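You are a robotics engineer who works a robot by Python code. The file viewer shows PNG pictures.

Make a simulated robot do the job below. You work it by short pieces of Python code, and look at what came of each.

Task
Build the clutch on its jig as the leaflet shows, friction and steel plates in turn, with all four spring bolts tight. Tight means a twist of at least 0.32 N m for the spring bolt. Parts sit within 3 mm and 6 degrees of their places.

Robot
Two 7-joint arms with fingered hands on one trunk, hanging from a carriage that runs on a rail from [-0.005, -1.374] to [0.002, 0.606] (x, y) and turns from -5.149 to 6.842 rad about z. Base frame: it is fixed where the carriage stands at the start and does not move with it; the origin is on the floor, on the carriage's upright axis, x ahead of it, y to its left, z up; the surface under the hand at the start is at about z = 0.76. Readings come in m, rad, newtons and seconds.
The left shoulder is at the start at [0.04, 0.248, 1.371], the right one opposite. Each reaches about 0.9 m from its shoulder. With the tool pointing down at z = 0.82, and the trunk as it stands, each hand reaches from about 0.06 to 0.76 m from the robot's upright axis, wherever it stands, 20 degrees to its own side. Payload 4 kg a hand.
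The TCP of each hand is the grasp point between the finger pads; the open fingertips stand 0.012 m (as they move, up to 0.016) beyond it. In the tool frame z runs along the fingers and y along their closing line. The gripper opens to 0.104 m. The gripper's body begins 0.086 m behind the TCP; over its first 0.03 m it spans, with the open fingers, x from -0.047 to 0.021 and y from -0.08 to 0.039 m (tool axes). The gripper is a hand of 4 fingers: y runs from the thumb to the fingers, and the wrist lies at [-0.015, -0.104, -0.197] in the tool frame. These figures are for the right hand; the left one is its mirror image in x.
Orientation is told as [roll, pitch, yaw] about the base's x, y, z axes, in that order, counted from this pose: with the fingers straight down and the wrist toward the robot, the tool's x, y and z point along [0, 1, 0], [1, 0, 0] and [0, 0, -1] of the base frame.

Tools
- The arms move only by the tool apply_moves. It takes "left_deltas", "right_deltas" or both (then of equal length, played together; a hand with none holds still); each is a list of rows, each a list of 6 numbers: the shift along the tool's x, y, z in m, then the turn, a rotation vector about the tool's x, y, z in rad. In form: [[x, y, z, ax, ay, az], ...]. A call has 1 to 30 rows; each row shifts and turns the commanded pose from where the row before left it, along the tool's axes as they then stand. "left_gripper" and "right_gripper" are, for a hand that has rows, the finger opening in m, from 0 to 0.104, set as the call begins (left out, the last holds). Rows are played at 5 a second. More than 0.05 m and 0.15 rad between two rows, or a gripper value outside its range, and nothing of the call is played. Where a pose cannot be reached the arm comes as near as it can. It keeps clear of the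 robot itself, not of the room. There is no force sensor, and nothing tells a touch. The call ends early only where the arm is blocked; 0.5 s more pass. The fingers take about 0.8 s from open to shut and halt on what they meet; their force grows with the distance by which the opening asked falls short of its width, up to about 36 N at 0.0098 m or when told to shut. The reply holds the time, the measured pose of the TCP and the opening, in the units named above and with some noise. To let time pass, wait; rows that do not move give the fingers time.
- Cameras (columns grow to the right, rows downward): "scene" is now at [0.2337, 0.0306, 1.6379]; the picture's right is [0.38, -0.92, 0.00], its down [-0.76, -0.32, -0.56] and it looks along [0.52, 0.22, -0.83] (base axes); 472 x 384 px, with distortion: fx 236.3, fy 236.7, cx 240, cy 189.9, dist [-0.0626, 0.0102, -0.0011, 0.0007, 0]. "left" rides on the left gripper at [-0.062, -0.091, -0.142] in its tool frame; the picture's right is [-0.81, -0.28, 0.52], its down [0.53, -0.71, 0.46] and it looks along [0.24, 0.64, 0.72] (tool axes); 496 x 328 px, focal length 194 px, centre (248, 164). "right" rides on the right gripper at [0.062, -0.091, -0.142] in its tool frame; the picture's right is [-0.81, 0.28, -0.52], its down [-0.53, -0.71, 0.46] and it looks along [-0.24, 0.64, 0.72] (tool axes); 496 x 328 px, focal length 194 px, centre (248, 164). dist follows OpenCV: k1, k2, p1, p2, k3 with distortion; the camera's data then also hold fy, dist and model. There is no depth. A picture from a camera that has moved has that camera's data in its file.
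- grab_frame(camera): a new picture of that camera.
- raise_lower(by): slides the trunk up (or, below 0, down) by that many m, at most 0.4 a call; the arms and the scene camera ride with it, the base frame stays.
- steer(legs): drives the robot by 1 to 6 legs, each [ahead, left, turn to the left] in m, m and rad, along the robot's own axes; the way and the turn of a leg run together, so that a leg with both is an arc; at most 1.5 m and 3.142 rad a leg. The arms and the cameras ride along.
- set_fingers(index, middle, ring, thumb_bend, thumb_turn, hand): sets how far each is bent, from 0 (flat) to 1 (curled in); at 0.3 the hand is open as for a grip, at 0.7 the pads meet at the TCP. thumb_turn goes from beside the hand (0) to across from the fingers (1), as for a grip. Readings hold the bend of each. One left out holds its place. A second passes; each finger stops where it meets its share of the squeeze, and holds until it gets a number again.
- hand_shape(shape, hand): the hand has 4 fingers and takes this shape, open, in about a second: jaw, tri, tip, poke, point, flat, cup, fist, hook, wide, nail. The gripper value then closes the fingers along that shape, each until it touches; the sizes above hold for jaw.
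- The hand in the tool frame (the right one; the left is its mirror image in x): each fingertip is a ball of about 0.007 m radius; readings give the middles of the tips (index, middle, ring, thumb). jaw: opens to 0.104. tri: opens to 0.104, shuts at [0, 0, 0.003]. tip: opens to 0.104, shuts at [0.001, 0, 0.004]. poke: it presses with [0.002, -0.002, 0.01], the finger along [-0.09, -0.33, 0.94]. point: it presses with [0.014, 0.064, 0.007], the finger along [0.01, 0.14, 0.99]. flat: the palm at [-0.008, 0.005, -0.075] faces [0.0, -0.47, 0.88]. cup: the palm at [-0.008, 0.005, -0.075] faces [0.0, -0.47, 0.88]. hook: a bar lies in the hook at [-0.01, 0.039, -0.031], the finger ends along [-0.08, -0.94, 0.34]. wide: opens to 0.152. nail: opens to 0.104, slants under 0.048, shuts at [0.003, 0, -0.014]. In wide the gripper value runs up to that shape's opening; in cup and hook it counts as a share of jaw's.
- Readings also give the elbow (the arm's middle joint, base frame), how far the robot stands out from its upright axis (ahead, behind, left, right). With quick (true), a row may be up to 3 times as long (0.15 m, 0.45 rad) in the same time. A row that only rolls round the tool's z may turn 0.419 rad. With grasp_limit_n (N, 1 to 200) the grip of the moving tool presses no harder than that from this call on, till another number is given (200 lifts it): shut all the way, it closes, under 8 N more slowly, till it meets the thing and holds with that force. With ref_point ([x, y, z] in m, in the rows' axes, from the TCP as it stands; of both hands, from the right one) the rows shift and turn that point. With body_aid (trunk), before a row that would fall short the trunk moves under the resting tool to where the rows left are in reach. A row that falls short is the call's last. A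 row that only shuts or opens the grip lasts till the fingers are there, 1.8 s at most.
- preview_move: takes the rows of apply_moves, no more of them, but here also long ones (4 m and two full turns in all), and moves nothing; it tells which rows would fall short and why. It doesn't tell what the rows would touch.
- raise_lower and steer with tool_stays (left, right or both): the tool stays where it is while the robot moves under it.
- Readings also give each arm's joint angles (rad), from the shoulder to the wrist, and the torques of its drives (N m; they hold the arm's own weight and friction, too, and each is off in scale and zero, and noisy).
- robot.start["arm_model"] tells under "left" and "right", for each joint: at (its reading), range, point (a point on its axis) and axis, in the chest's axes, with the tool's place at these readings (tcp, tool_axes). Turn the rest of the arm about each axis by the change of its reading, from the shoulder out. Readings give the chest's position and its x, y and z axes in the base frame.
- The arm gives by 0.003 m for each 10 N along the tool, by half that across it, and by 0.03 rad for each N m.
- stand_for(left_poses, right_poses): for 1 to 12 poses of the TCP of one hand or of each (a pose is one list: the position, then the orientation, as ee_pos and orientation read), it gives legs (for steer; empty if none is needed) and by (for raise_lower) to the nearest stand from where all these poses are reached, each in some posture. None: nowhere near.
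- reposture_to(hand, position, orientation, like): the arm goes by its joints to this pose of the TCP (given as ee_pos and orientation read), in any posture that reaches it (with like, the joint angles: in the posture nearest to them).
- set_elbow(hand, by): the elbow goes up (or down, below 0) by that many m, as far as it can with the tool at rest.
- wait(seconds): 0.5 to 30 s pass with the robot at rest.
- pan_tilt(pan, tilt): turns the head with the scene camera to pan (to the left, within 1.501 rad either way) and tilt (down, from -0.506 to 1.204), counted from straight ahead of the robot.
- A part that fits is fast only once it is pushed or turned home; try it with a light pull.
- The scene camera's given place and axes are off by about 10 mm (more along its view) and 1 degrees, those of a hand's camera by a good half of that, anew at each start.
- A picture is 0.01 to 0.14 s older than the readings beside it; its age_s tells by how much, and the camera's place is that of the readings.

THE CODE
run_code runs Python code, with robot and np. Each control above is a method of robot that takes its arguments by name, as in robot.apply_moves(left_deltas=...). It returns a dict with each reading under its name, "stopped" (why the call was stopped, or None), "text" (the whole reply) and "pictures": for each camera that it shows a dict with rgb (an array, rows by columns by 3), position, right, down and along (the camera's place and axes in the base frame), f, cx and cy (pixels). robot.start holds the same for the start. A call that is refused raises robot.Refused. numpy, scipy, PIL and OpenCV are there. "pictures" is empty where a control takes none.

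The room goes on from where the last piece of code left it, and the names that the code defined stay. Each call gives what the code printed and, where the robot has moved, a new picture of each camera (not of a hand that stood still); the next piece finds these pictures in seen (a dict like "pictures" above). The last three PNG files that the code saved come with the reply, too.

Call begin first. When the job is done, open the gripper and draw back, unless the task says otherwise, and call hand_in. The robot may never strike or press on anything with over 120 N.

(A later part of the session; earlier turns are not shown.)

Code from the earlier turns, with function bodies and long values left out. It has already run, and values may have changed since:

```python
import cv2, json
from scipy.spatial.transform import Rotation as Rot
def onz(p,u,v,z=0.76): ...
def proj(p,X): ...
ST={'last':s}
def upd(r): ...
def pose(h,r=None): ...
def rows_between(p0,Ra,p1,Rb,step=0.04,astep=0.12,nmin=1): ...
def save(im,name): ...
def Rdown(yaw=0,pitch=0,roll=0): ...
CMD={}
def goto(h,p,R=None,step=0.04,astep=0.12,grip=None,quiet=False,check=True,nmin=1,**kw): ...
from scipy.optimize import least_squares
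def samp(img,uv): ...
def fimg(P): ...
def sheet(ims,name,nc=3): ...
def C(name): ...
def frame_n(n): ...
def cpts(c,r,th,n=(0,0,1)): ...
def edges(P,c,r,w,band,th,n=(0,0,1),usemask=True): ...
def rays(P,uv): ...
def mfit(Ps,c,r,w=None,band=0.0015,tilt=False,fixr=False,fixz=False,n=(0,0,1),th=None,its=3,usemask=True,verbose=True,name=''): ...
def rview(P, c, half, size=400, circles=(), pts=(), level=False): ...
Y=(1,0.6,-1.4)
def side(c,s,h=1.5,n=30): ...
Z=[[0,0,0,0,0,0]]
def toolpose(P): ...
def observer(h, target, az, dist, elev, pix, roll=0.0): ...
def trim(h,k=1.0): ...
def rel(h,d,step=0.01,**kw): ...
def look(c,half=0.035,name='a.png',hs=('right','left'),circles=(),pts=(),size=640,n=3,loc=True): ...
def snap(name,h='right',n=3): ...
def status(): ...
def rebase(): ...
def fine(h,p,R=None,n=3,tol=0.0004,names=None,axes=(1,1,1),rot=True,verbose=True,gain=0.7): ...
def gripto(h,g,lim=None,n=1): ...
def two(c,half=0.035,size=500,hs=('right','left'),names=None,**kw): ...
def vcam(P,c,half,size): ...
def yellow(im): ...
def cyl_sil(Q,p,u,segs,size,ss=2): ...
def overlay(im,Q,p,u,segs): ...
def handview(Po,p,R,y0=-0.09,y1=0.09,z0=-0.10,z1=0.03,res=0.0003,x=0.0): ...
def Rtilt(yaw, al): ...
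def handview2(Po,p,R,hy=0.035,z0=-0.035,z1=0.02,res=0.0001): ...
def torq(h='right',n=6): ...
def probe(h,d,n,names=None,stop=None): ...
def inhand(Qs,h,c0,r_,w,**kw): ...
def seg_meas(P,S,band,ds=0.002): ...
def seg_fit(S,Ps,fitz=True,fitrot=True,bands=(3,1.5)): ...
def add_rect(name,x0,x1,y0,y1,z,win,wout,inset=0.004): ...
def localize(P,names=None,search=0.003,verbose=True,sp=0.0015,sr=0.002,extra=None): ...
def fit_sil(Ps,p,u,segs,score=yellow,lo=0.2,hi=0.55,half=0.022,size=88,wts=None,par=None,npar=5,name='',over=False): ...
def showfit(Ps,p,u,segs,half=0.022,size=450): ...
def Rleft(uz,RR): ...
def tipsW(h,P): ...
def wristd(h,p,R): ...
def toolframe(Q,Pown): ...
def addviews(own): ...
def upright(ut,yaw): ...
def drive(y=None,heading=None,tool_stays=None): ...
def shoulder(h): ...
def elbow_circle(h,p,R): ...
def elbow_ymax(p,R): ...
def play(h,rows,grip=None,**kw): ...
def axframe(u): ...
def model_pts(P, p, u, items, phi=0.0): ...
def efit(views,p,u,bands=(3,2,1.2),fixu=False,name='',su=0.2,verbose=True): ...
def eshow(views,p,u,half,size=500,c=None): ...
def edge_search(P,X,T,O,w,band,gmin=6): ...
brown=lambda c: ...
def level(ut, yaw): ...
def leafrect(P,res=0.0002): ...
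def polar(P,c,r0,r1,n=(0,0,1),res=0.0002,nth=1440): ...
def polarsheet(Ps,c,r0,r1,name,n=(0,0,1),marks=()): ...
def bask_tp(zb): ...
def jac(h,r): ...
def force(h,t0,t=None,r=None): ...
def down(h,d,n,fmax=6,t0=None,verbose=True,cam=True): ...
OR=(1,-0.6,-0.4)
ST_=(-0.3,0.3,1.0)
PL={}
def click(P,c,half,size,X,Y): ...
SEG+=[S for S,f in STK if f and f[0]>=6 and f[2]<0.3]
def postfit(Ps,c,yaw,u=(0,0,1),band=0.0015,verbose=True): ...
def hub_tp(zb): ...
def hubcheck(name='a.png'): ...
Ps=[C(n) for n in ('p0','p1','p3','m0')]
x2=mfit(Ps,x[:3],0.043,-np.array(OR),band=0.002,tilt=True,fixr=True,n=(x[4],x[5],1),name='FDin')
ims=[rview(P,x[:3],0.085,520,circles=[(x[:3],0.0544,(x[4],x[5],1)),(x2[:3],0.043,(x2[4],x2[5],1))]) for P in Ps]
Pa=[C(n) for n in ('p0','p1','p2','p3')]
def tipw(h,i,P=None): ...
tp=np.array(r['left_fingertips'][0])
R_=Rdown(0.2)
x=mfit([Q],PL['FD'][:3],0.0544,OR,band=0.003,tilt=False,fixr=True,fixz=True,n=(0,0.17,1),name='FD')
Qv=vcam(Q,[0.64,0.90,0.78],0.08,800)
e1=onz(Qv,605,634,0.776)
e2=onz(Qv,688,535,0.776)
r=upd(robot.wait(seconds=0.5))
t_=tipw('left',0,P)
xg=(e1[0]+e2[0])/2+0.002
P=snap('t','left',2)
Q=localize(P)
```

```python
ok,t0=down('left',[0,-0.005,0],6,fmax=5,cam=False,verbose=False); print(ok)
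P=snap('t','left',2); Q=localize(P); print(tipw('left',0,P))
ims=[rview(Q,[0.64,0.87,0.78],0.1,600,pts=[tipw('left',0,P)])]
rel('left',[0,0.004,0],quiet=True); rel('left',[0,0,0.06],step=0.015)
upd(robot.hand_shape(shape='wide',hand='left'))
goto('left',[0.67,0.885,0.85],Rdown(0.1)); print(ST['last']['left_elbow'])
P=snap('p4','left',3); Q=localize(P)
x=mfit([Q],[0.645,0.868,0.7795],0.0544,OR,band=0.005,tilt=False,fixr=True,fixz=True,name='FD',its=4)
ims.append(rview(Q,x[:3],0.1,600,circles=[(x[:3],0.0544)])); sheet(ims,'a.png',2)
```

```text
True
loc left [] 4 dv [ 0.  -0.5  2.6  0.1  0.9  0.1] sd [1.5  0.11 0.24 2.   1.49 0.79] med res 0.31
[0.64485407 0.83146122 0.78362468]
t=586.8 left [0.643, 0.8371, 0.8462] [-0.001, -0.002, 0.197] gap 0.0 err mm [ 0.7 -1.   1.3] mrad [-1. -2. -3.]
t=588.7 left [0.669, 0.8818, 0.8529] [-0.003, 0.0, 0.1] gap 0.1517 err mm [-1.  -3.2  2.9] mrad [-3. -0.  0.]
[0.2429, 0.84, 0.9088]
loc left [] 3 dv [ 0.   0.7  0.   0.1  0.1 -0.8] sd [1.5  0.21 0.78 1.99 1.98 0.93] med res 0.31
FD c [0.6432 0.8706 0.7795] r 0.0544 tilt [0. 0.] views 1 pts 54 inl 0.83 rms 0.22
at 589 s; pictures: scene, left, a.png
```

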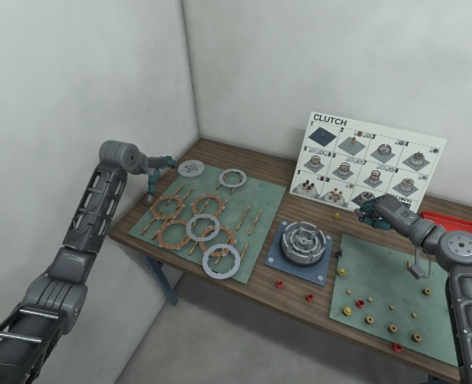

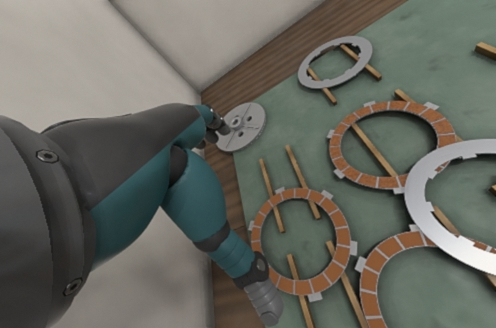

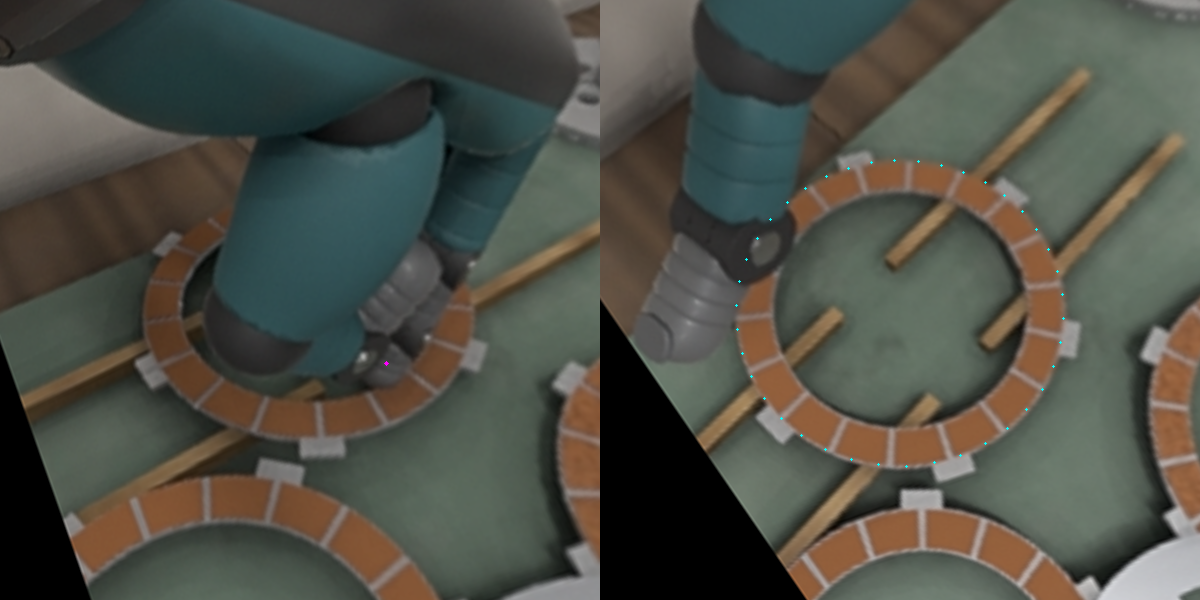

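```python
PL['FD']=x
goto('left',[0.66,0.70,0.89],Rdown(0.0),quiet=True)
goto('left',[0.667,0.42,0.89],Rdown(0.0),quiet=True)
goto('left',[0.675,0.42,0.868],Rdown(0.0))
ims=[]
for a in [dict(index=0.0,middle=0.15,ring=0.0,thumb_bend=0.1),dict(middle=0.22,thumb_bend=0.2),dict(middle=0.26,thumb_bend=0.3),dict(middle=0.32,thumb_bend=0.36),dict(index=0.24,middle=0.0,thumb_bend=0.26),dict(index=0.3,thumb_bend=0.32)]:
    r=upd(robot.set_fingers(hand='left',**a)); r=upd(robot.wait(seconds=0.5)); print(r['left_bend'],r['left_fingertips'])
    two(CMD['left'][0]+[0.01,0,0.015],0.10,520,hs=('right',))
sheet(ims,'a.png',3)
```

```text
t=594.0 left [0.6761, 0.4191, 0.8696] [0.004, -0.003, -0.001] gap 0.1517 err mm [ 1.1 -0.9  1.6] mrad [ 4. -3. -1.]
[0.0, 0.15, 0.0, 0.12, 1.0] [[-0.0127, 0.0963, -0.0249], [0.0114, 0.0835, -0.0036], [0.032, 0.0982, -0.0239], [0.0189, -0.0722, -0.0068]]
[0.0, 0.22, 0.0, 0.28, 1.0] [[-0.0127, 0.0963, -0.0249], [0.0108, 0.073, 0.0009], [0.032, 0.0982, -0.0239], [0.018, -0.0646, -0.0044]]
[0.0, 0.26, 0.0, 0.32, 1.0] [[-0.0127, 0.0963, -0.0249], [0.0114, 0.0657, 0.0028], [0.032, 0.0982, -0.0239], [0.0172, -0.0562, -0.0008]]
[0.0, 0.32, 0.0, 0.33, 1.0] [[-0.0127, 0.0963, -0.0249], [0.0109, 0.0573, 0.0048], [0.032, 0.0982, -0.0239], [0.0144, -0.0498, 0.0019]]
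[0.25, 0.0, 0.0, 0.29, 1.0] [[-0.0069, 0.0646, 0.001], [0.0112, 0.1058, -0.0193], [0.032, 0.0982, -0.0239], [0.0177, -0.0611, -0.0005]]
[0.3, 0.0, 0.0, 0.32, 1.0] [[-0.0064, 0.059, 0.0033], [0.0112, 0.1058, -0.0193], [0.032, 0.0982, -0.0239], [0.0171, -0.0542, 0.0008]]
at 603 s; pictures: scene, left, a.png
```

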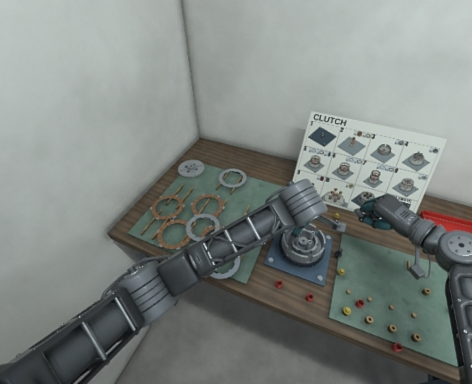

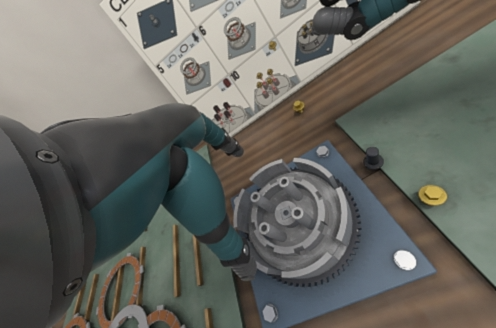

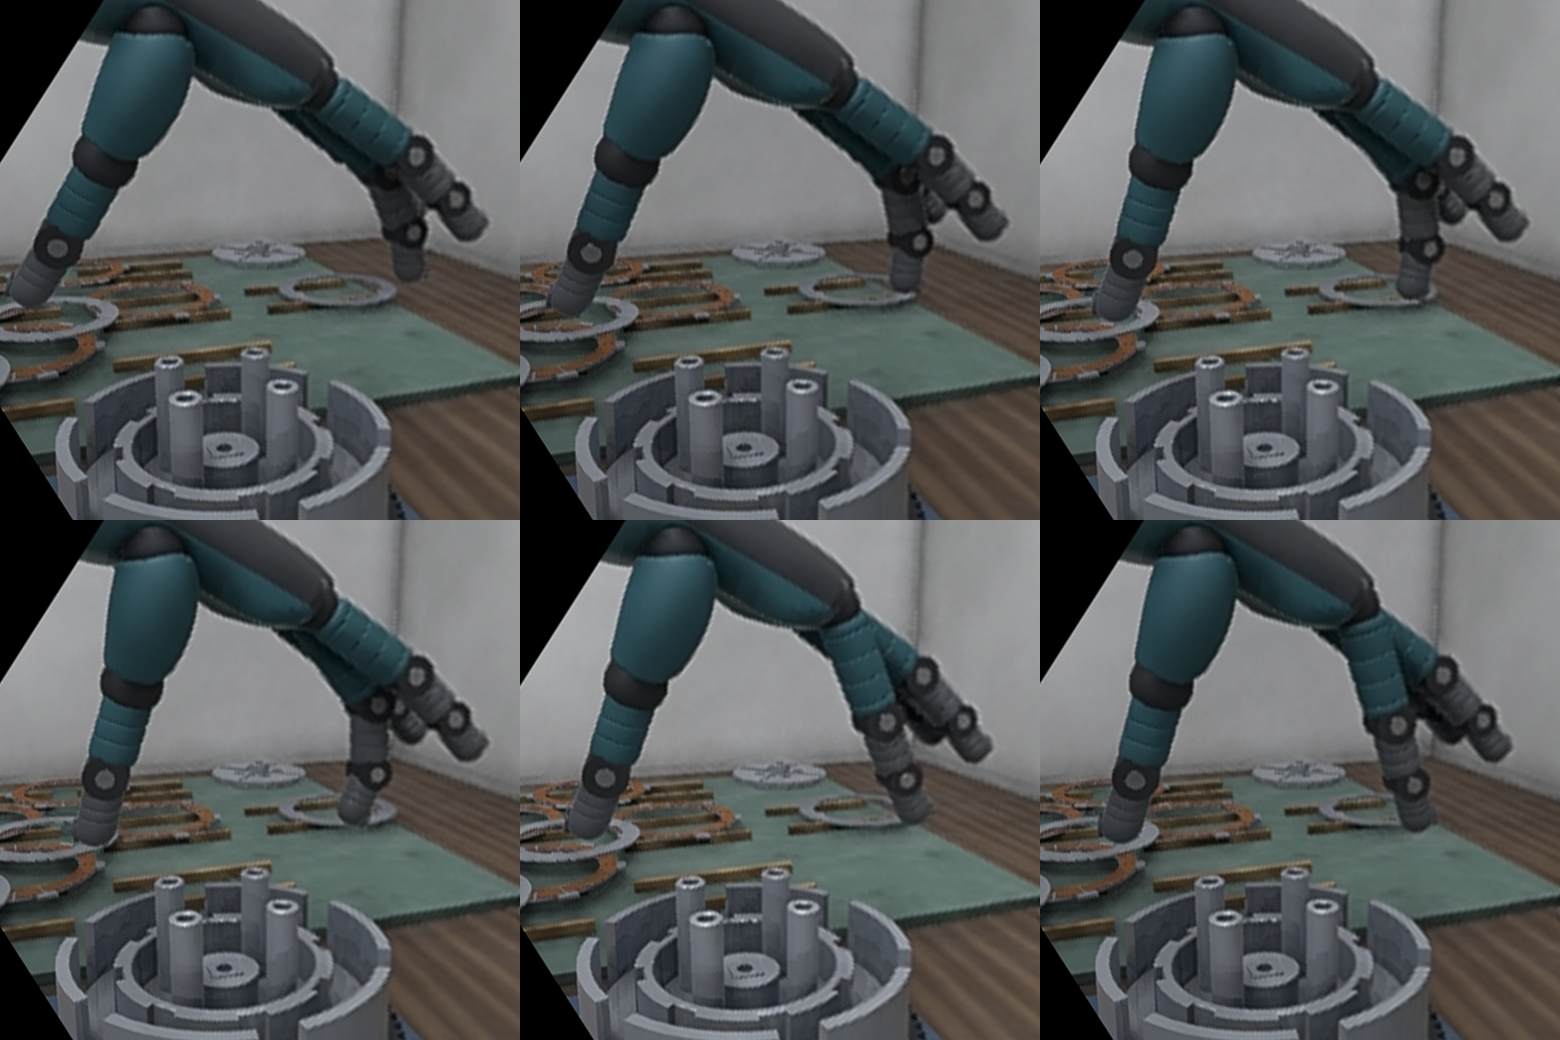

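```python
print(OR,ST_,Y)
upd(robot.hand_shape(shape='wide',hand='left'))
for g in (0.135,0.130,0.117,0.13,0.114,0.122,0.104,0.118):
    r=play('left',Z*3,grip=g,grasp_limit_n=200); r=upd(robot.wait(seconds=0.5)); print(g,r['left_finger_gap'],(np.array(r['left_fingertips'])*1000).round(1).tolist())
```

```text
(1, -0.6, -0.4) (-0.3, 0.3, 1.0) (1, 0.6, -1.4)
0.135 0.1334 [[-6.0, 73.6, -7.4], [10.7, 75.4, -5.8], [28.0, 75.5, -10.3], [1.1, -74.4, -6.6]]
0.13 0.1305 [[-6.1, 71.4, -5.6], [10.7, 72.0, -4.4], [28.2, 71.7, -8.1], [-0.3, -73.1, -5.8]]
0.117 0.1176 [[-5.8, 65.2, -0.9], [11.1, 64.3, 0.2], [26.9, 65.7, -3.2], [1.1, -66.6, -2.1]]
0.13 0.1295 [[-6.7, 71.4, -5.1], [10.9, 72.0, -3.6], [27.5, 73.3, -7.8], [0.2, -71.8, -5.8]]
0.114 0.1129 [[-6.5, 63.9, 0.1], [10.3, 64.0, 1.1], [26.7, 65.0, -2.6], [0.2, -64.2, -0.8]]
0.122 0.1234 [[-6.6, 67.4, -3.2], [10.9, 68.5, -2.4], [27.3, 68.3, -5.6], [0.1, -68.2, -4.0]]
0.104 0.1042 [[-5.7, 58.3, 3.2], [11.5, 59.0, 3.7], [27.0, 60.8, -0.4], [0.2, -58.9, 1.4]]
0.118 0.1147 [[-5.8, 63.5, 1.9], [11.2, 66.1, 0.0], [26.7, 66.5, -4.0], [-0.2, -65.5, -1.4]]
at 619 s; pictures: scene, left
```

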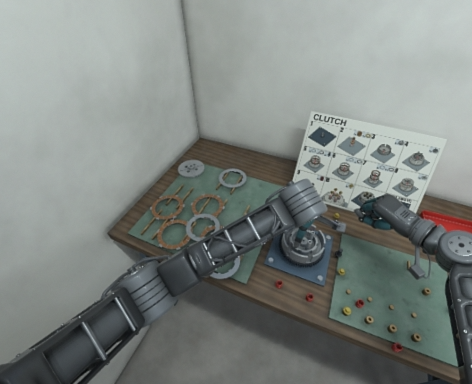

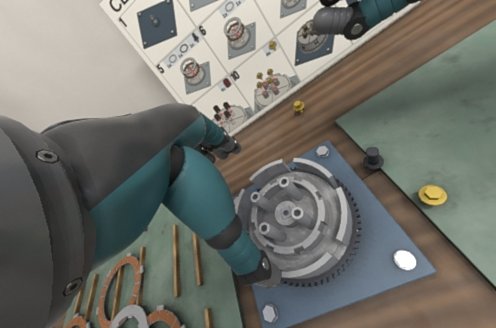

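```python
def ringfit(Ps,c,kind,n=(0,0,1),tilt=True,fixz=False,bands=(0.003,0.0015,0.0009),yaw=None,verbose=True,name='',w=None):
    x=np.array([*c[:3],n[0]/n[2],n[1]/n[2]],float); free=[0,1]+([] if fixz else [2])+([3,4] if tilt else []); x0=x.copy()
    W=np.array(OR if kind=='F' else ST_) if w is None else np.array(w,float)
    for band in bands:
        E=[]; nn=np.array([x[3],x[4],1.]); nn/=np.linalg.norm(nn)
        for P in Ps:
            for r_,sg in ((0.0544,1),(0.043 if kind=='F' else 0.0405,-1)):
                th=np.linspace(0,2*np.pi,144,endpoint=False)
                if yaw is not None:
                    if kind=='F': th=th[np.abs((np.degrees(th-yaw)+10)%20-10)>3]
                    elif sg<0: th=th[np.abs((np.degrees(th-yaw)+22.5)%45-22.5)>9]
                e,ok=edges(P,x[:3],r_,W*sg,band,th,nn,usemask=False)
                if len(e)<4: continue
                # keep points whose inner side looks like the plate
                d=rays(P,e); o=P['position']; X=o+d*(((x[:3]-o)@nn)/(d@nn))[:,None]; u=(X-x[:3]); u/=np.linalg.norm(u,axis=1)[:,None]
                col=samp(fimg(P),proj(P,X-sg*u*0.003))
                if kind=='F': good=(col[:,0]-col[:,2]>0.38*col[:,0])&(col[:,0]>70)
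                else: good=(np.abs(col[:,0]-col[:,1])<0.08*col[:,1]+4)&(col[:,2]>0.95*col[:,1])&(col[:,1]>85)
                if good.sum()>3: E.append((o,d[good],r_))
        def res(y):
            z=x.copy(); z[free]=y; m=np.array([z[3],z[4],1]); out=[]
            for o,d,r_ in E:
                X=o+d*(((z[:3]-o)@m)/(d@m))[:,None]; out.append((np.linalg.norm(X-z[:3],axis=1)-r_)*1000)
            return np.concatenate(out+[(z[3:]-x0[3:])/0.2])
        so=least_squares(res,x[free],loss='cauchy',f_scale=max(0.2,band*150),x_scale=0.001); x[free]=so.x
    inl=np.abs(so.fun)<0.4; nn=np.array([x[3],x[4],1.]); nn/=np.linalg.norm(nn)
    if verbose: print(name,kind,'c',x[:3].round(4),'n',nn.round(3),'pts',len(inl),'inl',inl.mean().round(2),'rms',np.sqrt(np.mean(so.fun[inl]**2)).round(2))
    return x[:3],nn
def strip(P,c,n,r0,r1,nth=1440,k=5):
    th=np.arange(nth)*2*np.pi/nth; S=0; ok=np.ones(nth,bool)
    for r_ in np.linspace(r0,r1,k):
        uv=proj(P,cpts(c,r_,th,n)); S=S+samp(fimg(P),uv)/k; ok&=(uv[:,0]>1)&(uv[:,0]<494)&(uv[:,1]>1)&(uv[:,1]<326)
    return S,ok
from scipy.ndimage import gaussian_filter1d,median_filter,minimum_filter1d
def ringyaw(Ps,c,n,kind,verbose=True):
    tot=0; outs=[]; a=np.arange(1440)/4.
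    for P in Ps:
        if kind=='F':
            S,ok=strip(P,c,n,0.0455,0.052); o=(S[:,0]-S[:,2])/(S[:,0]+1); m=median_filter(o,41,mode='wrap'); ok&=m>0.42
            g=np.clip(m-o,-0.1,0.5)*ok; f=gaussian_filter1d(g.reshape(18,80).sum(0),3,mode='wrap')
            T,ok2=strip(P,c,n,0.0562,0.0585); t=(T[:,2]/(T[:,1]+1)>0.95)&(T[:,1]>90)&(np.abs(T[:,0]-T[:,1])<14)&ok&ok2
            ft=gaussian_filter1d((t*1.0).reshape(6,240).sum(0),12,mode='wrap'); f=np.tile(f/ max(1e-6,f.max()),3)*ft
            k=f.argmax(); ff=np.tile(gaussian_filter1d(g.reshape(18,80).sum(0),3,mode='wrap'),3)
            kk=(k+np.arange(-8,9))%240; k=kk[ff[kk].argmax()]; y0,y1,y2=ff[(k-1)%240],ff[k],ff[(k+1)%240]
            outs.append((k+0.5*(y0-y2)/(y0-2*y1+y2))/4)
        else:
            S,ok=strip(P,c,n,0.0425,0.045); T,ok2=strip(P,c,n,0.0378,0.039)
            ok&=ok2&(np.abs(S[:,0]-S[:,1])<0.08*S[:,1]+4)&(S[:,2]>0.95*S[:,1])&(S[:,1]>85); ok=minimum_filter1d(ok*1,17,mode='wrap')>0
            d=np.linalg.norm(S-T,axis=1)/(np.linalg.norm(S,axis=1)+1); s=np.clip(1-d/np.maximum(0.08,median_filter(d,121,mode='wrap')),0,1)*ok
            f=s.reshape(8,180).sum(0)/np.maximum(1,ok.reshape(8,180).sum(0)); f=np.convolve(np.tile(f,3),np.ones(41),'same')[180:360]; f=gaussian_filter1d(f,3,mode='wrap')
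            k=f.argmax(); y0,y1,y2=f[(k-1)%180],f[k],f[(k+1)%180]; outs.append((k+0.5*(y0-y2)/(y0-2*y1+y2))/4)
    per=60 if kind=='F' else 45; outs=np.array(outs); m=outs[0]+np.median((outs-outs[0]+per/2)%per-per/2)
    if verbose: print(' yaw deg',outs.round(2),'->',round(m%per,2))
    return np.radians(m%per)
def ringpts(c,n,yaw,kind):
    L=[cpts(c,0.0544,np.linspace(0,2*np.pi,60,endpoint=False),n),cpts(c,0.043 if kind=='F' else 0.0405,np.linspace(0,2*np.pi,48,endpoint=False),n)]
    if kind=='F':
        for s in (-1,1): L.append(cpts(c,0.0603,yaw+s*0.1+np.arange(6)*np.pi/3,n))
    else:
        for s in (-1,1): L.append(cpts(c,0.037,yaw+s*0.1+np.arange(8)*np.pi/4,n))
    return np.vstack(L)
def ringshow(P,c,n,yaw,kind,half=0.075,size=600,pts=(),c0=None):
    c0=c if c0 is None else c0
    im=rview(P,c0,half,size,pts=pts); Qv=vcam(P,c0,half,size)
    for q in proj(Qv,ringpts(c,n,yaw,kind)): cv2.circle(im,(int(round(q[0])),int(round(q[1]))),1,(0,255,255),-1)
    return im
ims=[]; PY={}
for k,vs in (('FD',['p4']),('FA',['p1','p2','p3','p4']),('FB',['p2']),('FC',['p0','p1','p2']),('SB',['p1','p2']),('SA',['p0'])):
    Ps=[C(v) for v in vs]; c,n=ringfit(Ps,PL[k][:3],k[0],name=k); yw=ringyaw(Ps,c,n,k[0]); c,n=ringfit(Ps,c,k[0],n,yaw=yw,bands=(0.001,),name=k); PY[k]=(c,n,yw); ims.append(ringshow(Ps[0],c,n,yw,k[0],size=520))
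sheet(ims,'a.png',3)
```

```text
FD F c [0.6434 0.8706 0.7788] n [-0.003  0.002  1.   ] pts 224 inl 0.9 rms 0.18
 yaw deg [59.48] -> 59.48
FD F c [0.6434 0.8706 0.7787] n [-0.003  0.002  1.   ] pts 196 inl 0.89 rms 0.18
FA F c [0.7021 0.7433 0.7788] n [-0.013 -0.006  1.   ] pts 632 inl 0.66 rms 0.21
 yaw deg [43.95 44.01 44.1  44.02] -> 44.02
FA F c [0.7021 0.7433 0.7787] n [-0.014 -0.007  1.   ] pts 608 inl 0.62 rms 0.2
FB F c [0.559  0.7824 0.78  ] n [-0.005 -0.001  1.   ] pts 156 inl 0.96 rms 0.17
 yaw deg [43.42] -> 43.42
FB F c [0.559  0.7824 0.78  ] n [-0.004 -0.001  1.   ] pts 146 inl 0.96 rms 0.17
FC F c [0.5901 0.6494 0.7801] n [-0.001  0.001  1.   ] pts 418 inl 0.79 rms 0.21
 yaw deg [48.99 49.22 49.15] -> 49.15
FC F c [0.5901 0.6494 0.7801] n [-0.     0.001  1.   ] pts 400 inl 0.77 rms 0.2
SB S c [0.615  0.7124 0.7824] n [0.021 0.01  1.   ] pts 457 inl 0.87 rms 0.19
 yaw deg [29.65 29.44] -> 29.54
SB S c [0.6151 0.7124 0.7823] n [0.022 0.011 1.   ] pts 414 inl 0.87 rms 0.19
SA S c [0.533  0.607  0.7807] n [-0.043  0.002  0.999] pts 196 inl 0.99 rms 0.15
 yaw deg [17.58] -> 17.58
SA S c [0.533  0.607  0.7807] n [-0.043  0.005  0.999] pts 181 inl 1.0 rms 0.15
at 619 s; pictures: a.png
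```

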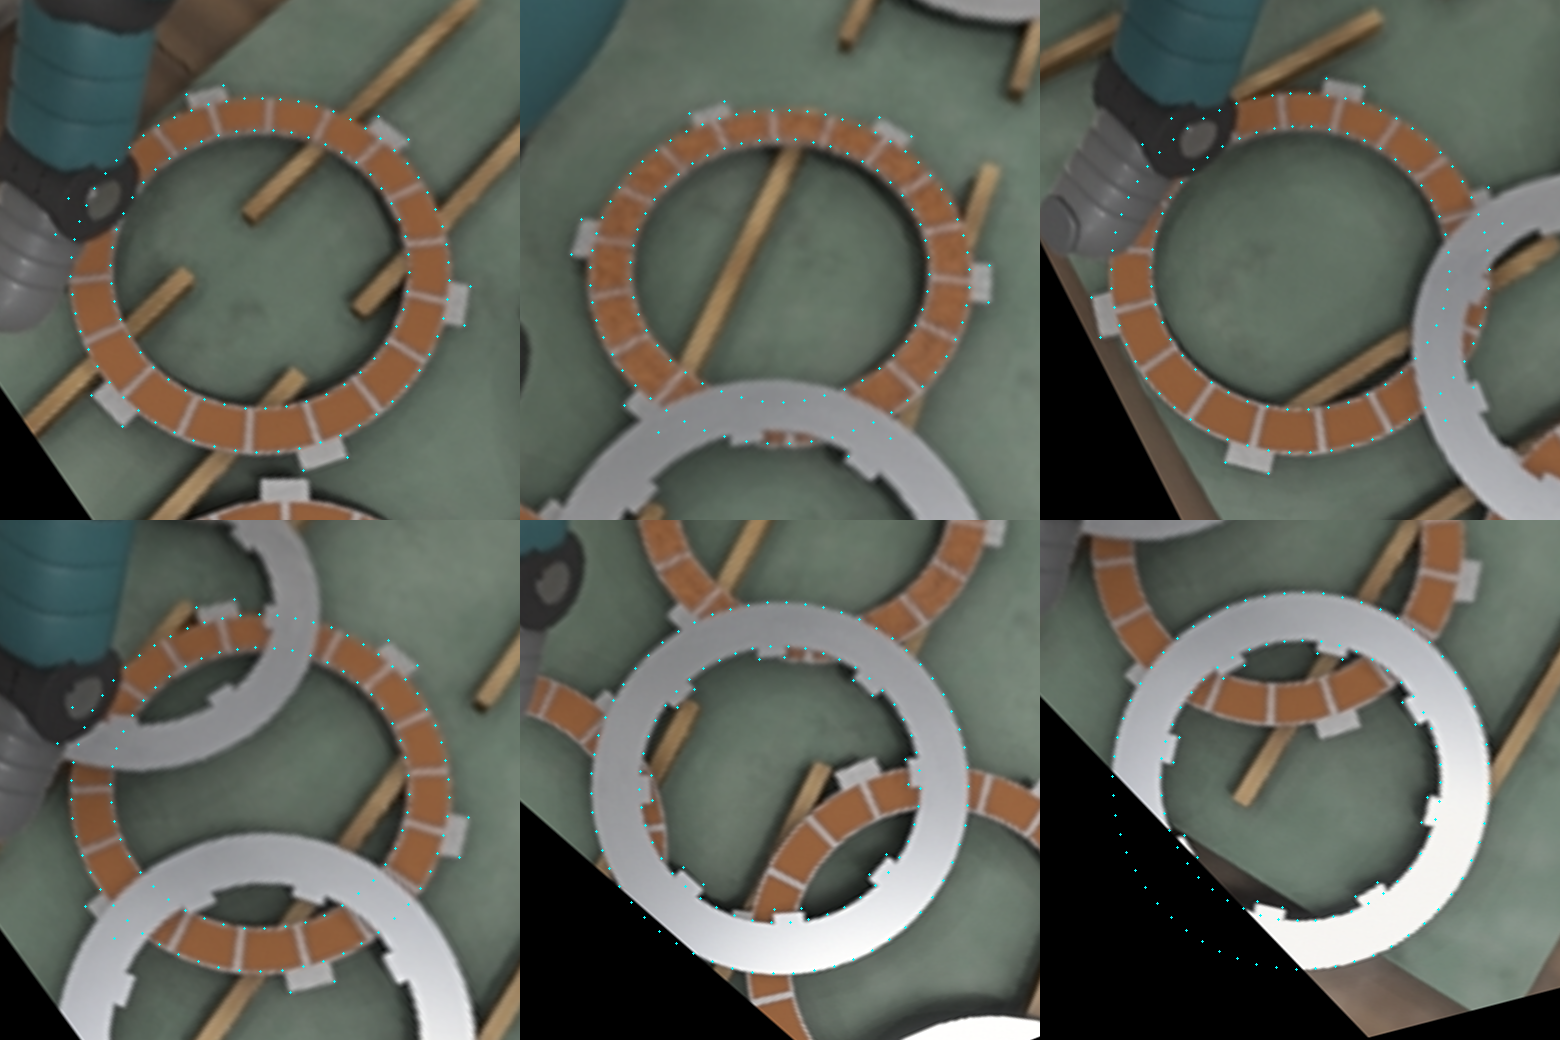

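```python
GRIP={'F':(np.array([0.0056,0.0,-0.001]),0.082,-0.015,0.0015),'S':(np.array([0.0056,0.0,0.002]),0.09,-0.017,0.001)}
def platepose(c,n,ang,kind,dz=0.001):
    G,da,tx,hh=GRIP[kind]; ax=np.cross([0,0,1.],n)
    R=Rot.from_rotvec(ax).as_matrix()@Rdown(ang-da)@Rot.from_rotvec([tx,0,0]).as_matrix()
    return c+np.array(n)*(dz-hh)-R@G,R
def platelook(c,n,kind,yaw=None,tilt=False,verbose=True,ns=2):
    P=snap('t','left',ns); Q=C(P)
    c,n=ringfit([Q],c,kind,n,tilt=tilt,yaw=yaw,verbose=False); yw=ringyaw([Q],c,n,kind,verbose=False); c,n=ringfit([Q],c,kind,n,tilt=tilt,yaw=yw,bands=(0.001,),verbose=verbose)
    return P,Q,c,n,yw
def nearang(a,ref,per): return ref+(a-ref+per/2)%per-per/2
def plateservo(c,n,kind,ang,up_,dz=0.001,follow=True,its=2,yaw=None):
    for i in range(its+1):
        P,Q,c,n,yaw=platelook(c,n,kind,yaw)
        if follow: ang=nearang(yaw,ang,np.pi/3)
        p,R=platepose(c,n,ang,kind,dz); q,Rq=toolpose(P); e=p+[0,0,up_]-q; a=Rot.from_matrix(R@Rq.T).as_rotvec()
        print('  err',(e*1000).round(1),(a*1000).round(0),'yaw',np.degrees(yaw).round(2))
        if i==its or (np.abs(e).max()<0.0006 and np.abs(a).max()<0.008): break
        assert np.abs(e).max()<0.02 and np.abs(a).max()<0.08
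        if np.abs(a).max()<0.006: a=a*0
        goto('left',CMD['left'][0]+e*(0.8 if np.abs(e).max()<0.003 else 1),Rot.from_rotvec(a*0.7).as_matrix()@CMD['left'][1],quiet=True,check=False,step=0.008)
    return P,Q,c,n,yaw,ang
play('left',Z*2,grip=0.133)
c,n,yw=PY['FD']; n=np.array([0,0,1.]); ang=nearang(yw,0,np.pi/3)
p,R=platepose(c,n,ang,'F')
goto('left',[0.667,0.44,0.90],R,quiet=True); goto('left',[p[0],p[1],0.86],R); goto('left',p+[0,0,0.025],R,step=0.02); print(ST['last']['left_elbow'])
P,Q,c,n,yw,ang=plateservo(c,n,'F',ang,0.02,yaw=yw)
tips=[tipw('left',i,P) for i in range(4)]
save(ringshow(Q,c,n,yw,'F',0.095,900,pts=tips+[t*[1,1,0]+[0,0,0.778] for t in tips]),'a.png')
```

```text
lowered left elbow [0.2356, 0.8156, 0.887]
t=627.7 left [0.6425, 0.866, 0.8591] [0.001, -0.015, -0.093] gap 0.1321 err mm [-0.4  1.  -0.9] mrad [ 1. -0. -2.]
t=628.7 left [0.6439, 0.864, 0.8005] [0.001, -0.015, -0.093] gap 0.1321 err mm [ 1.  -1.  -1.7] mrad [ 1. -0. -2.]
[0.2103, 0.8353, 0.8838]
 F c [0.6434 0.8712 0.7788] n [0. 0. 1.] pts 133 inl 0.89 rms 0.18
  err [-0.9  1.2 -4.5] [-3. -1. -0.] yaw 59.31
 F c [0.6429 0.8713 0.7809] n [0. 0. 1.] pts 134 inl 0.85 rms 0.19
  err [0.4 0.4 0.4] [-3.  1.  1.] yaw 59.43
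at 629 s; pictures: scene, left, a.png
```

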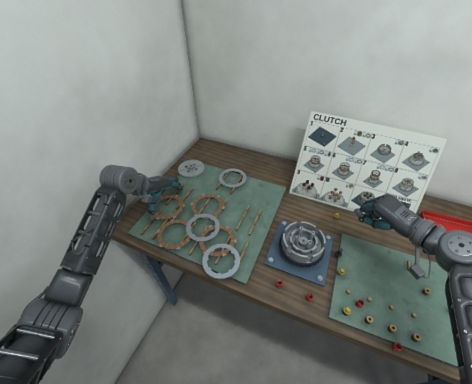

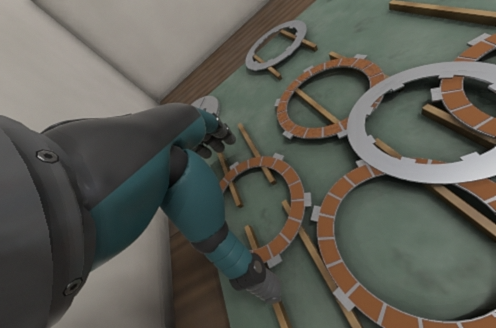

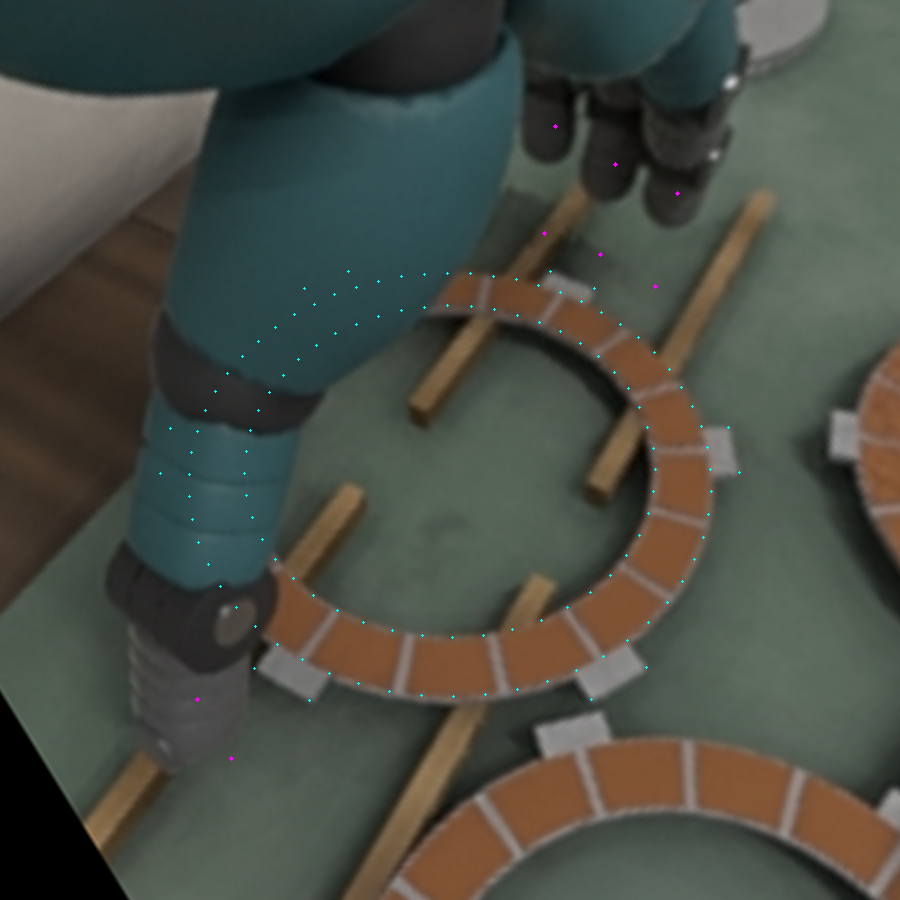

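```python
ok,t0=down('left',[0,0,-0.005],4,fmax=4,cam=False)
P,Q,c,n,yw,ang=plateservo(c,n,'F',ang,0.0,yaw=yw)
r=gripto('left',0.114,lim=6,n=6)
P,Q,c,n,yw=platelook(c,n,'F',yw,tilt=True)
tips=[tipw('left',i,P) for i in range(4)]; print([((t-c)*1000).round(1) for t in tips],np.degrees(yw))
save(ringshow(Q,c,n,yw,'F',0.095,900,pts=tips),'a.png')
```

```text
cmd z 0.7927 at [0.6426 0.8654 0.7916] F [-0. -0. -0.]
  cmd z 0.7877 at [0.6416 0.8645 0.7889] F [-0.7  0.1  0.9]
  cmd z 0.7827 at [0.6423 0.8647 0.7818] F [-0.2  0.1 -0. ]
  cmd z 0.7777 at [0.6424 0.866  0.7772] F [ 0.2  0.1 -0.3]
 F c [0.6436 0.871  0.7786] n [0. 0. 1.] pts 120 inl 0.87 rms 0.17
  err [-0.   0.2 -0.5] [-2.  0.  0.] yaw 59.46
t=634.0 grip left 0.114 -> gap 0.1129 tips [[-0.0061, 0.0588, 0.002], [0.0113, 0.0651, 0.0006], [0.0271, 0.0615, -0.0006], [-0.0002, -0.0654, -0.0006]]
 F c [0.6431 0.8707 0.7793] n [-0.001  0.001  1.   ] pts 106 inl 0.89 rms 0.16
[array([ 58.3, -17.5,  -0.3]), array([66.2, -0.7,  1.3]), array([64.1, 15.3,  2.5]), array([-64.8,   0.2,  -0.2])] 59.35126777046925
at 634 s; pictures: scene, left, a.png
```

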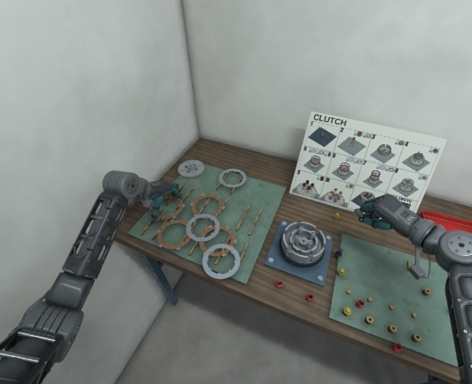

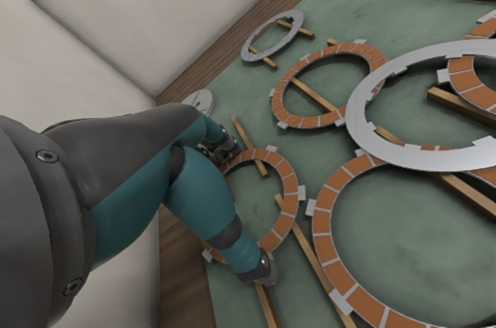

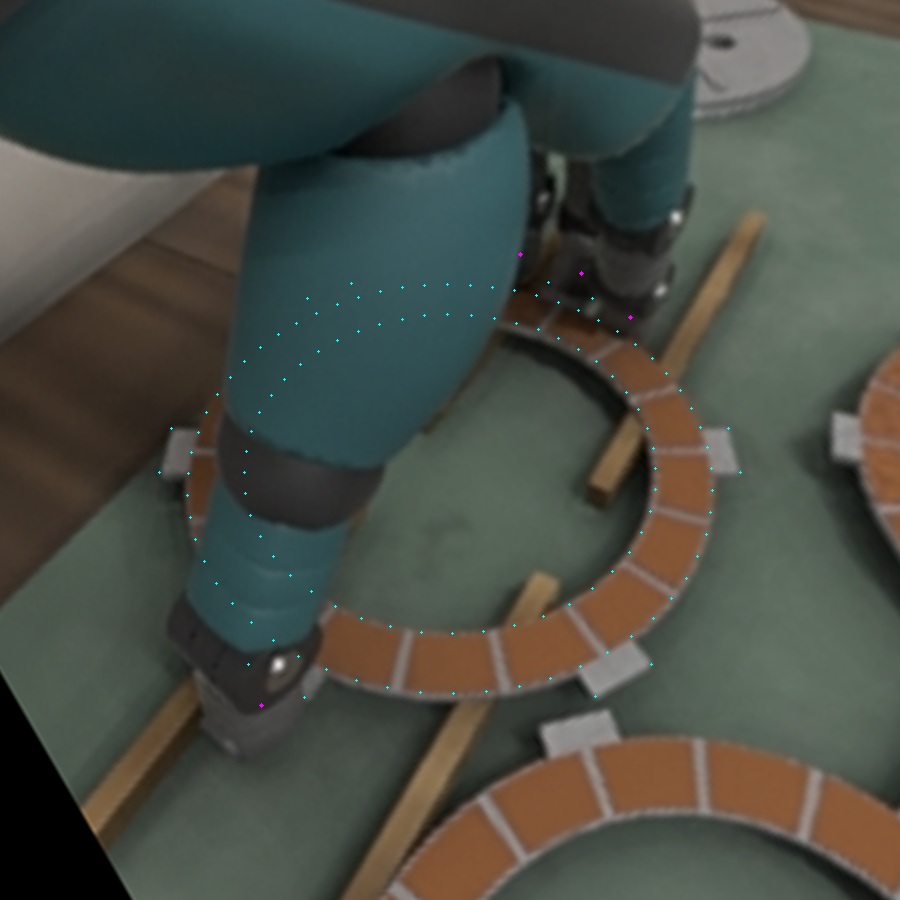

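```python
def inhand(c,n,kind,yw,show=True):
    P,Q,c,n,yw=platelook(c,n,kind,yw,tilt=True); q,Rq=toolpose(P)
    a,b,_=frame_n(n); H=dict(c=Rq.T@(c-q),n=Rq.T@n,d=Rq.T@(np.cos(yw)*a+np.sin(yw)*b),kind=kind)
    tips=[tipw('left',i,P) for i in range(4)]
    print('  in hand c',(H['c']*1000).round(1),'n',H['n'].round(3),'ang',np.degrees(np.arctan2(H['d'][0],H['d'][1])).round(2),'tips',[((t-c)*1000).round(1).tolist() for t in tips],'gap',ST['last']['left_finger_gap'])
    if show: ims.append(ringshow(Q,c,n,yw,kind,0.095,600,pts=tips))
    return H,c,n,yw
ims=[]
r=play('left',Z*3); H,c,n,yw=inhand(c,n,'F',yw)
rel('left',[0,0,0.006],step=0.002); r=play('left',Z*3); H,c,n,yw=inhand(c+[0,0,0.006],n,'F',yw)
r=upd(robot.wait(seconds=2)); H,c,n,yw=inhand(c,n,'F',yw)
sheet(ims,'a.png',3)
```

```text
F c [0.6427 0.8708 0.7794] n [-0.003 -0.001  1.   ] pts 93 inl 0.91 rms 0.16
  in hand c [ 5.7 -1.1  0.7] n [ 0.004  0.018 -1.   ] ang 65.13 tips [[58.9, -16.9, -1.1], [65.9, -0.7, 1.0], [64.3, 15.3, 2.7], [-64.6, 0.2, -0.1]] gap 0.1119
t=636.2 left [0.6414, 0.8658, 0.7824] [0.004, -0.015, -0.094] gap 0.1126 err mm [-0.6 -0.5 -1.3] mrad [ 4. -0. -3.]
 F c [0.639  0.8716 0.7798] n [-0.028 -0.001  1.   ] pts 98 inl 0.91 rms 0.17
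  in hand c [ 5.8 -4.9  3.7] n [-0.001 -0.013 -1.   ] ang 64.91 tips [[62.4, -17.1, 2.2], [67.1, -1.4, 2.6], [62.9, 15.3, 4.6], [-61.8, -0.1, 4.9]] gap 0.1109
 F c [0.6391 0.8716 0.7796] n [-0.027 -0.009  1.   ] pts 99 inl 0.89 rms 0.18
  in hand c [ 5.8 -4.7  3.9] n [-0.009 -0.012 -1.   ] ang 65.0 tips [[62.6, -17.2, 3.0], [66.9, -1.4, 2.7], [62.8, 15.3, 4.8], [-62.0, -0.1, 5.2]] gap 0.1108
at 639 s; pictures: scene, left, a.png
```

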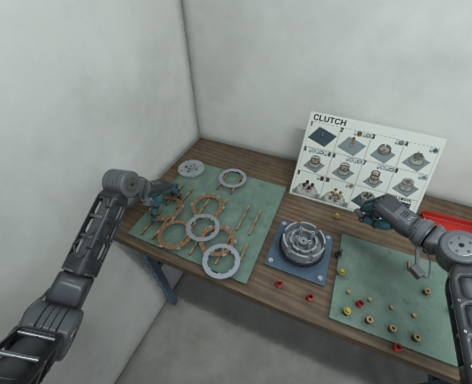

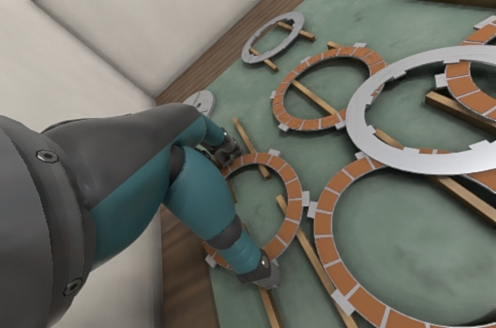

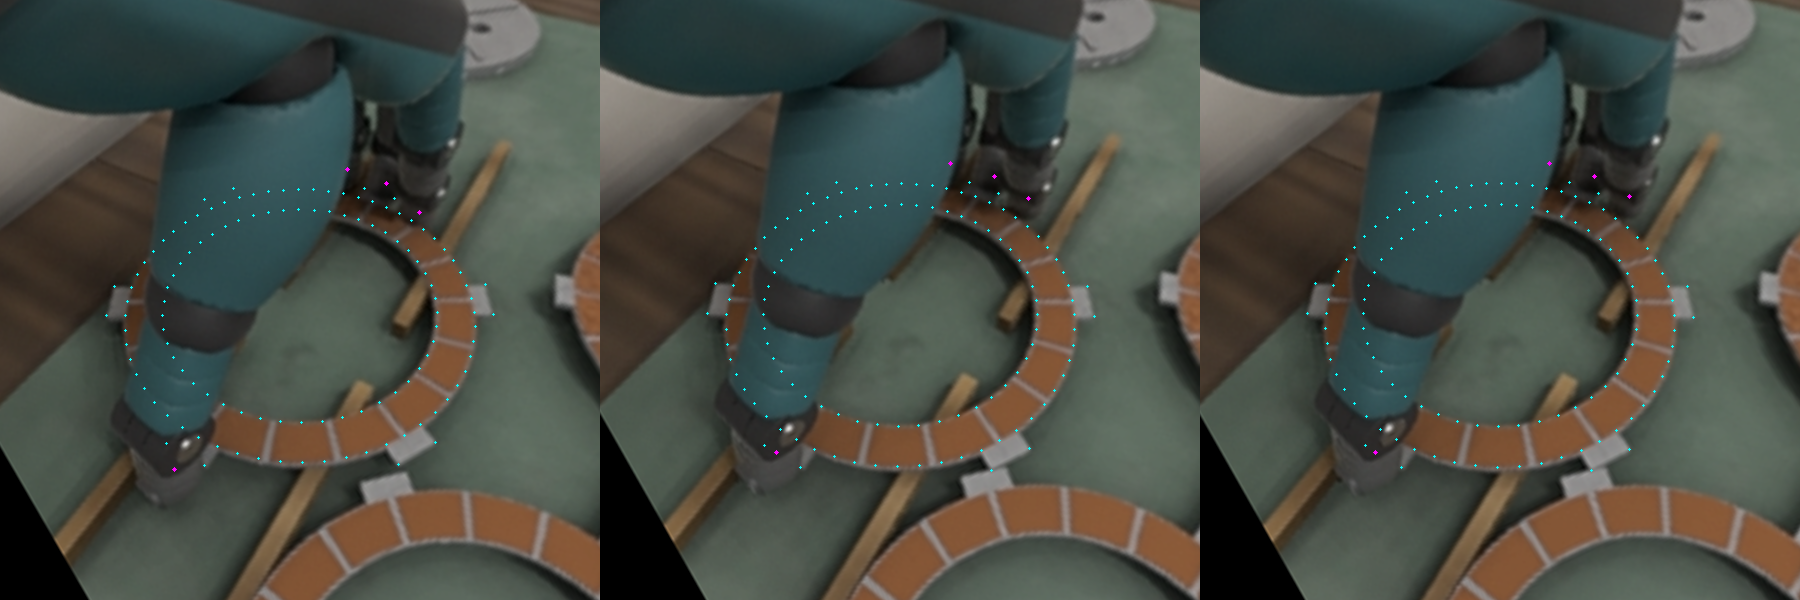

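```python
rel('left',[0,0,-0.003],quiet=True)
r=play('left',Z*4,grip=0.136,grasp_limit_n=200)
rel('left',[0,0,0.04],step=0.01)
P,Q,c,n,yw=platelook(c,[0,0,1.],'F',yw); print(np.degrees(yw))
for a in (59.4,89.4):
    p,R=platepose(c,n,np.radians(a),'S',-0.001)
    for up_ in (0,0.06):
        print(a,up_,robot.preview_move(left_deltas=rows_between(*CMD['left'],p+[0,0,up_],R,0.05,0.14))['text'][:400], wristd('left',p,R))
print(ST['last']['left_joint angles']); print([j['range'] for j in robot.start['arm_model']['left']['joints']] if 'joints' in robot.start['arm_model']['left'] else robot.start['arm_model']['left'])
```

```text
t=642.6 left [0.6409, 0.8665, 0.822] [0.003, -0.016, -0.092] gap 0.136 err mm [-1.1  0.2  1.3] mrad [ 3. -1. -1.]
 F c [0.6399 0.8704 0.7787] n [0. 0. 1.] pts 138 inl 0.81 rms 0.18
59.706413354779606
59.4 0 every row is in reach
left fingertips at the last pose, as now bent (base frame): [[0.692, 0.923, 0.789], [0.679, 0.933, 0.788], [0.667, 0.944, 0.792], [0.599, 0.805, 0.786]] 0.5415929070100539
59.4 0.06 every row is in reach
left fingertips at the last pose, as now bent (base frame): [[0.692, 0.923, 0.849], [0.679, 0.934, 0.848], [0.667, 0.944, 0.852], [0.599, 0.805, 0.846]] 0.5415929070100539
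89.4 0 every row is in reach
left fingertips at the last pose, as now bent (base frame): [[0.659, 0.942, 0.788], [0.642, 0.945, 0.787], [0.626, 0.947, 0.791], [0.637, 0.794, 0.786]] 0.5837365172665046
89.4 0.06 every row is in reach
left fingertips at the last pose, as now bent (base frame): [[0.659, 0.942, 0.848], [0.642, 0.945, 0.847], [0.626, 0.947, 0.851], [0.636, 0.793, 0.846]] 0.5837365172665046
[0.396, 0.62, 0.19, 1.513, 0.654, -1.372, -0.192]
{'at': [-0.84003, 0.56636, 0.77667, 2.50053, 0.89431, -1.21475, 0.08151], 'range': [[-1.15192, 2.96706], [-0.40143, 2.56563], [-2.56563, 2.56563], [0.03491, 2.51327], [-2.86234, 2.86234], [-2.00713, 2.00713], [-3.00197, 3.00197]], 'point': [[0.04, 0.1765, 0.0], [0.04, 0.2483, 0.0], [-0.0212, 0.3005, -0.0548], [-0.1406, 0.4406, -0.1914], [-0.026, 0.4564, -0.1767], [0.2024, 0.4382, -0.1088], [0.2355, 0.4382, -0.1528]], 'axis': [[0.0, -1.0, 0.0], [0.6675, 0.0, -0.7446], [0.6284, -0.5366, 0.5632], [0.1828, -0.6019, -0.7774], [-0.9558, 0.0764, -0.2839], [-0.0651, -0.9967, -0.049], [-0.6019, 0.0001, 0.7986]], 'slides': [False, False, False, False, False, False, False], 'tcp': [0.3069, 0.4232, -0.3061], 'tool_axes': [[0.0001, 1.0, 0.0], [1.0, -0.0001, 0.0001], [0.0001, 0.0, -1.0]]}
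at 643 s; pictures: scene, left
```

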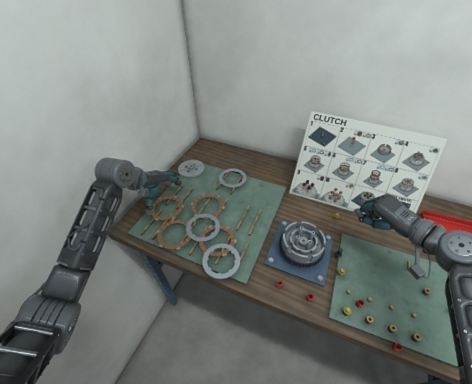

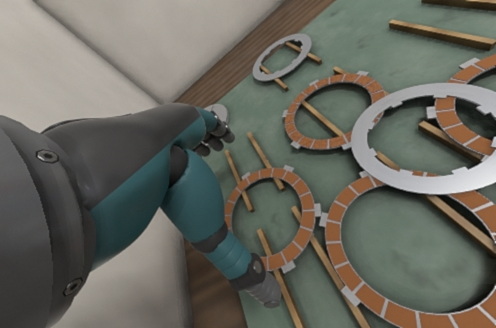

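```python
GRIP['F']=(np.array([0.0056,0.0004,0.0022]),0.092,-0.013,0.0015); GRIP['S']=(np.array([0.0056,0.0004,0.0022]),0.092,-0.013,0.001)
def plateservo(c,n,kind,ang,up_,dz=-0.001,follow=True,its=2,yaw=None):
    for i in range(its+1):
        P,Q,c,n,yaw=platelook(c,n,kind,yaw)
        if follow and kind=='F': ang=nearang(yaw+np.pi/6,ang,np.pi/3)
        p,R=platepose(c,n,ang,kind,dz); q,Rq=toolpose(P); e=p+[0,0,up_]-q; a=Rot.from_matrix(R@Rq.T).as_rotvec()
        print('  err',(e*1000).round(1),(a*1000).round(0),'yaw',np.degrees(yaw).round(2))
        if i==its or (np.abs(e).max()<0.0006 and np.abs(a).max()<0.008): break
        assert np.abs(e).max()<0.02 and np.abs(a).max()<0.08
        if np.abs(a).max()<0.006: a=a*0
        goto('left',CMD['left'][0]+e*(0.8 if np.abs(e).max()<0.003 else 1),Rot.from_rotvec(a*0.7).as_matrix()@CMD['left'][1],quiet=True,check=False,step=0.008)
    return P,Q,c,n,yaw,ang
ang=nearang(yw+np.pi/6,1.57,np.pi/3); p,R=platepose(c,n,ang,'F',-0.001)
goto('left',p+[0,0,0.045],R,grip=0.122); print(ST['last']['left_elbow'],ST['last']['left_joint angles'])
goto('left',p+[0,0,0.02],R,step=0.01,quiet=True)
P,Q,c,n,yw,ang=plateservo(c,n,'F',ang,0.02,yaw=yw)
ok,t0=down('left',[0,0,-0.005],4,fmax=4,cam=False)
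P,Q,c,n,yw,ang=plateservo(c,n,'F',ang,0.0,yaw=yw)
ims=[]; H,c,n_,yw=inhand(c,n,'F',yw); sheet(ims,'a.png',1)
```

```text
t=647.2 left [0.6453, 0.871, 0.8244] [0.001, -0.013, 1.473] gap 0.1223 err mm [-0.2  1.6  1. ] mrad [ 0.  1. -1.]
[0.2911, 0.7397, 0.8953] [0.677, 0.318, 0.058, 1.311, -0.447, -1.827, 1.178]
 F c [0.6397 0.8703 0.7776] n [0. 0. 1.] pts 84 inl 0.82 rms 0.17
  err [ 0.1  0.9 -0.8] [-2. -1.  5.] yaw 59.57
 F c [0.6401 0.8709 0.778 ] n [0. 0. 1.] pts 84 inl 0.87 rms 0.2
  err [ 0.1  0.3 -0.3] [-3.  0.  6.] yaw 59.79
  cmd z 0.7928 at [0.6458 0.8688 0.7943] F [-0. -0. -0.]
  cmd z 0.7878 at [0.6448 0.8694 0.7884] F [ 0.   0.2 -0.5]
  cmd z 0.7828 at [0.6449 0.8691 0.7845] F [ 0.6  0.4 -0.9]
  cmd z 0.7778 at [0.6455 0.8697 0.7788] F [ 0.6  0.4 -0.6]
 F c [0.6398 0.8702 0.7787] n [0. 0. 1.] pts 87 inl 0.76 rms 0.19
  err [-0.6 -0.9 -0.6] [-2. -1.  2.] yaw 59.49
 F c [0.6386 0.8696 0.7789] n [0. 0. 1.] pts 70 inl 0.89 rms 0.17
  err [0.3 0.3 0.8] [-4. -3.  4.] yaw 59.74
 F c [0.6408 0.8701 0.7789] n [0. 0. 1.] pts 74 inl 0.81 rms 0.18
  err [-0.1 -0.2 -0.5] [-2.  0.  4.] yaw 59.62
 F c [0.6408 0.8704 0.7794] n [ 0.019 -0.012  1.   ] pts 72 inl 0.88 rms 0.18
  in hand c [ 5.7  0.5 -0.2] n [-0.02   0.005 -1.   ] ang -24.65 tips [[18.9, 66.1, 2.5], [0.9, 68.4, 1.8], [-13.8, 70.3, 5.8], [-1.4, -69.1, 2.6]] gap 0.1223
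at 652 s; pictures: scene, left, a.png
```

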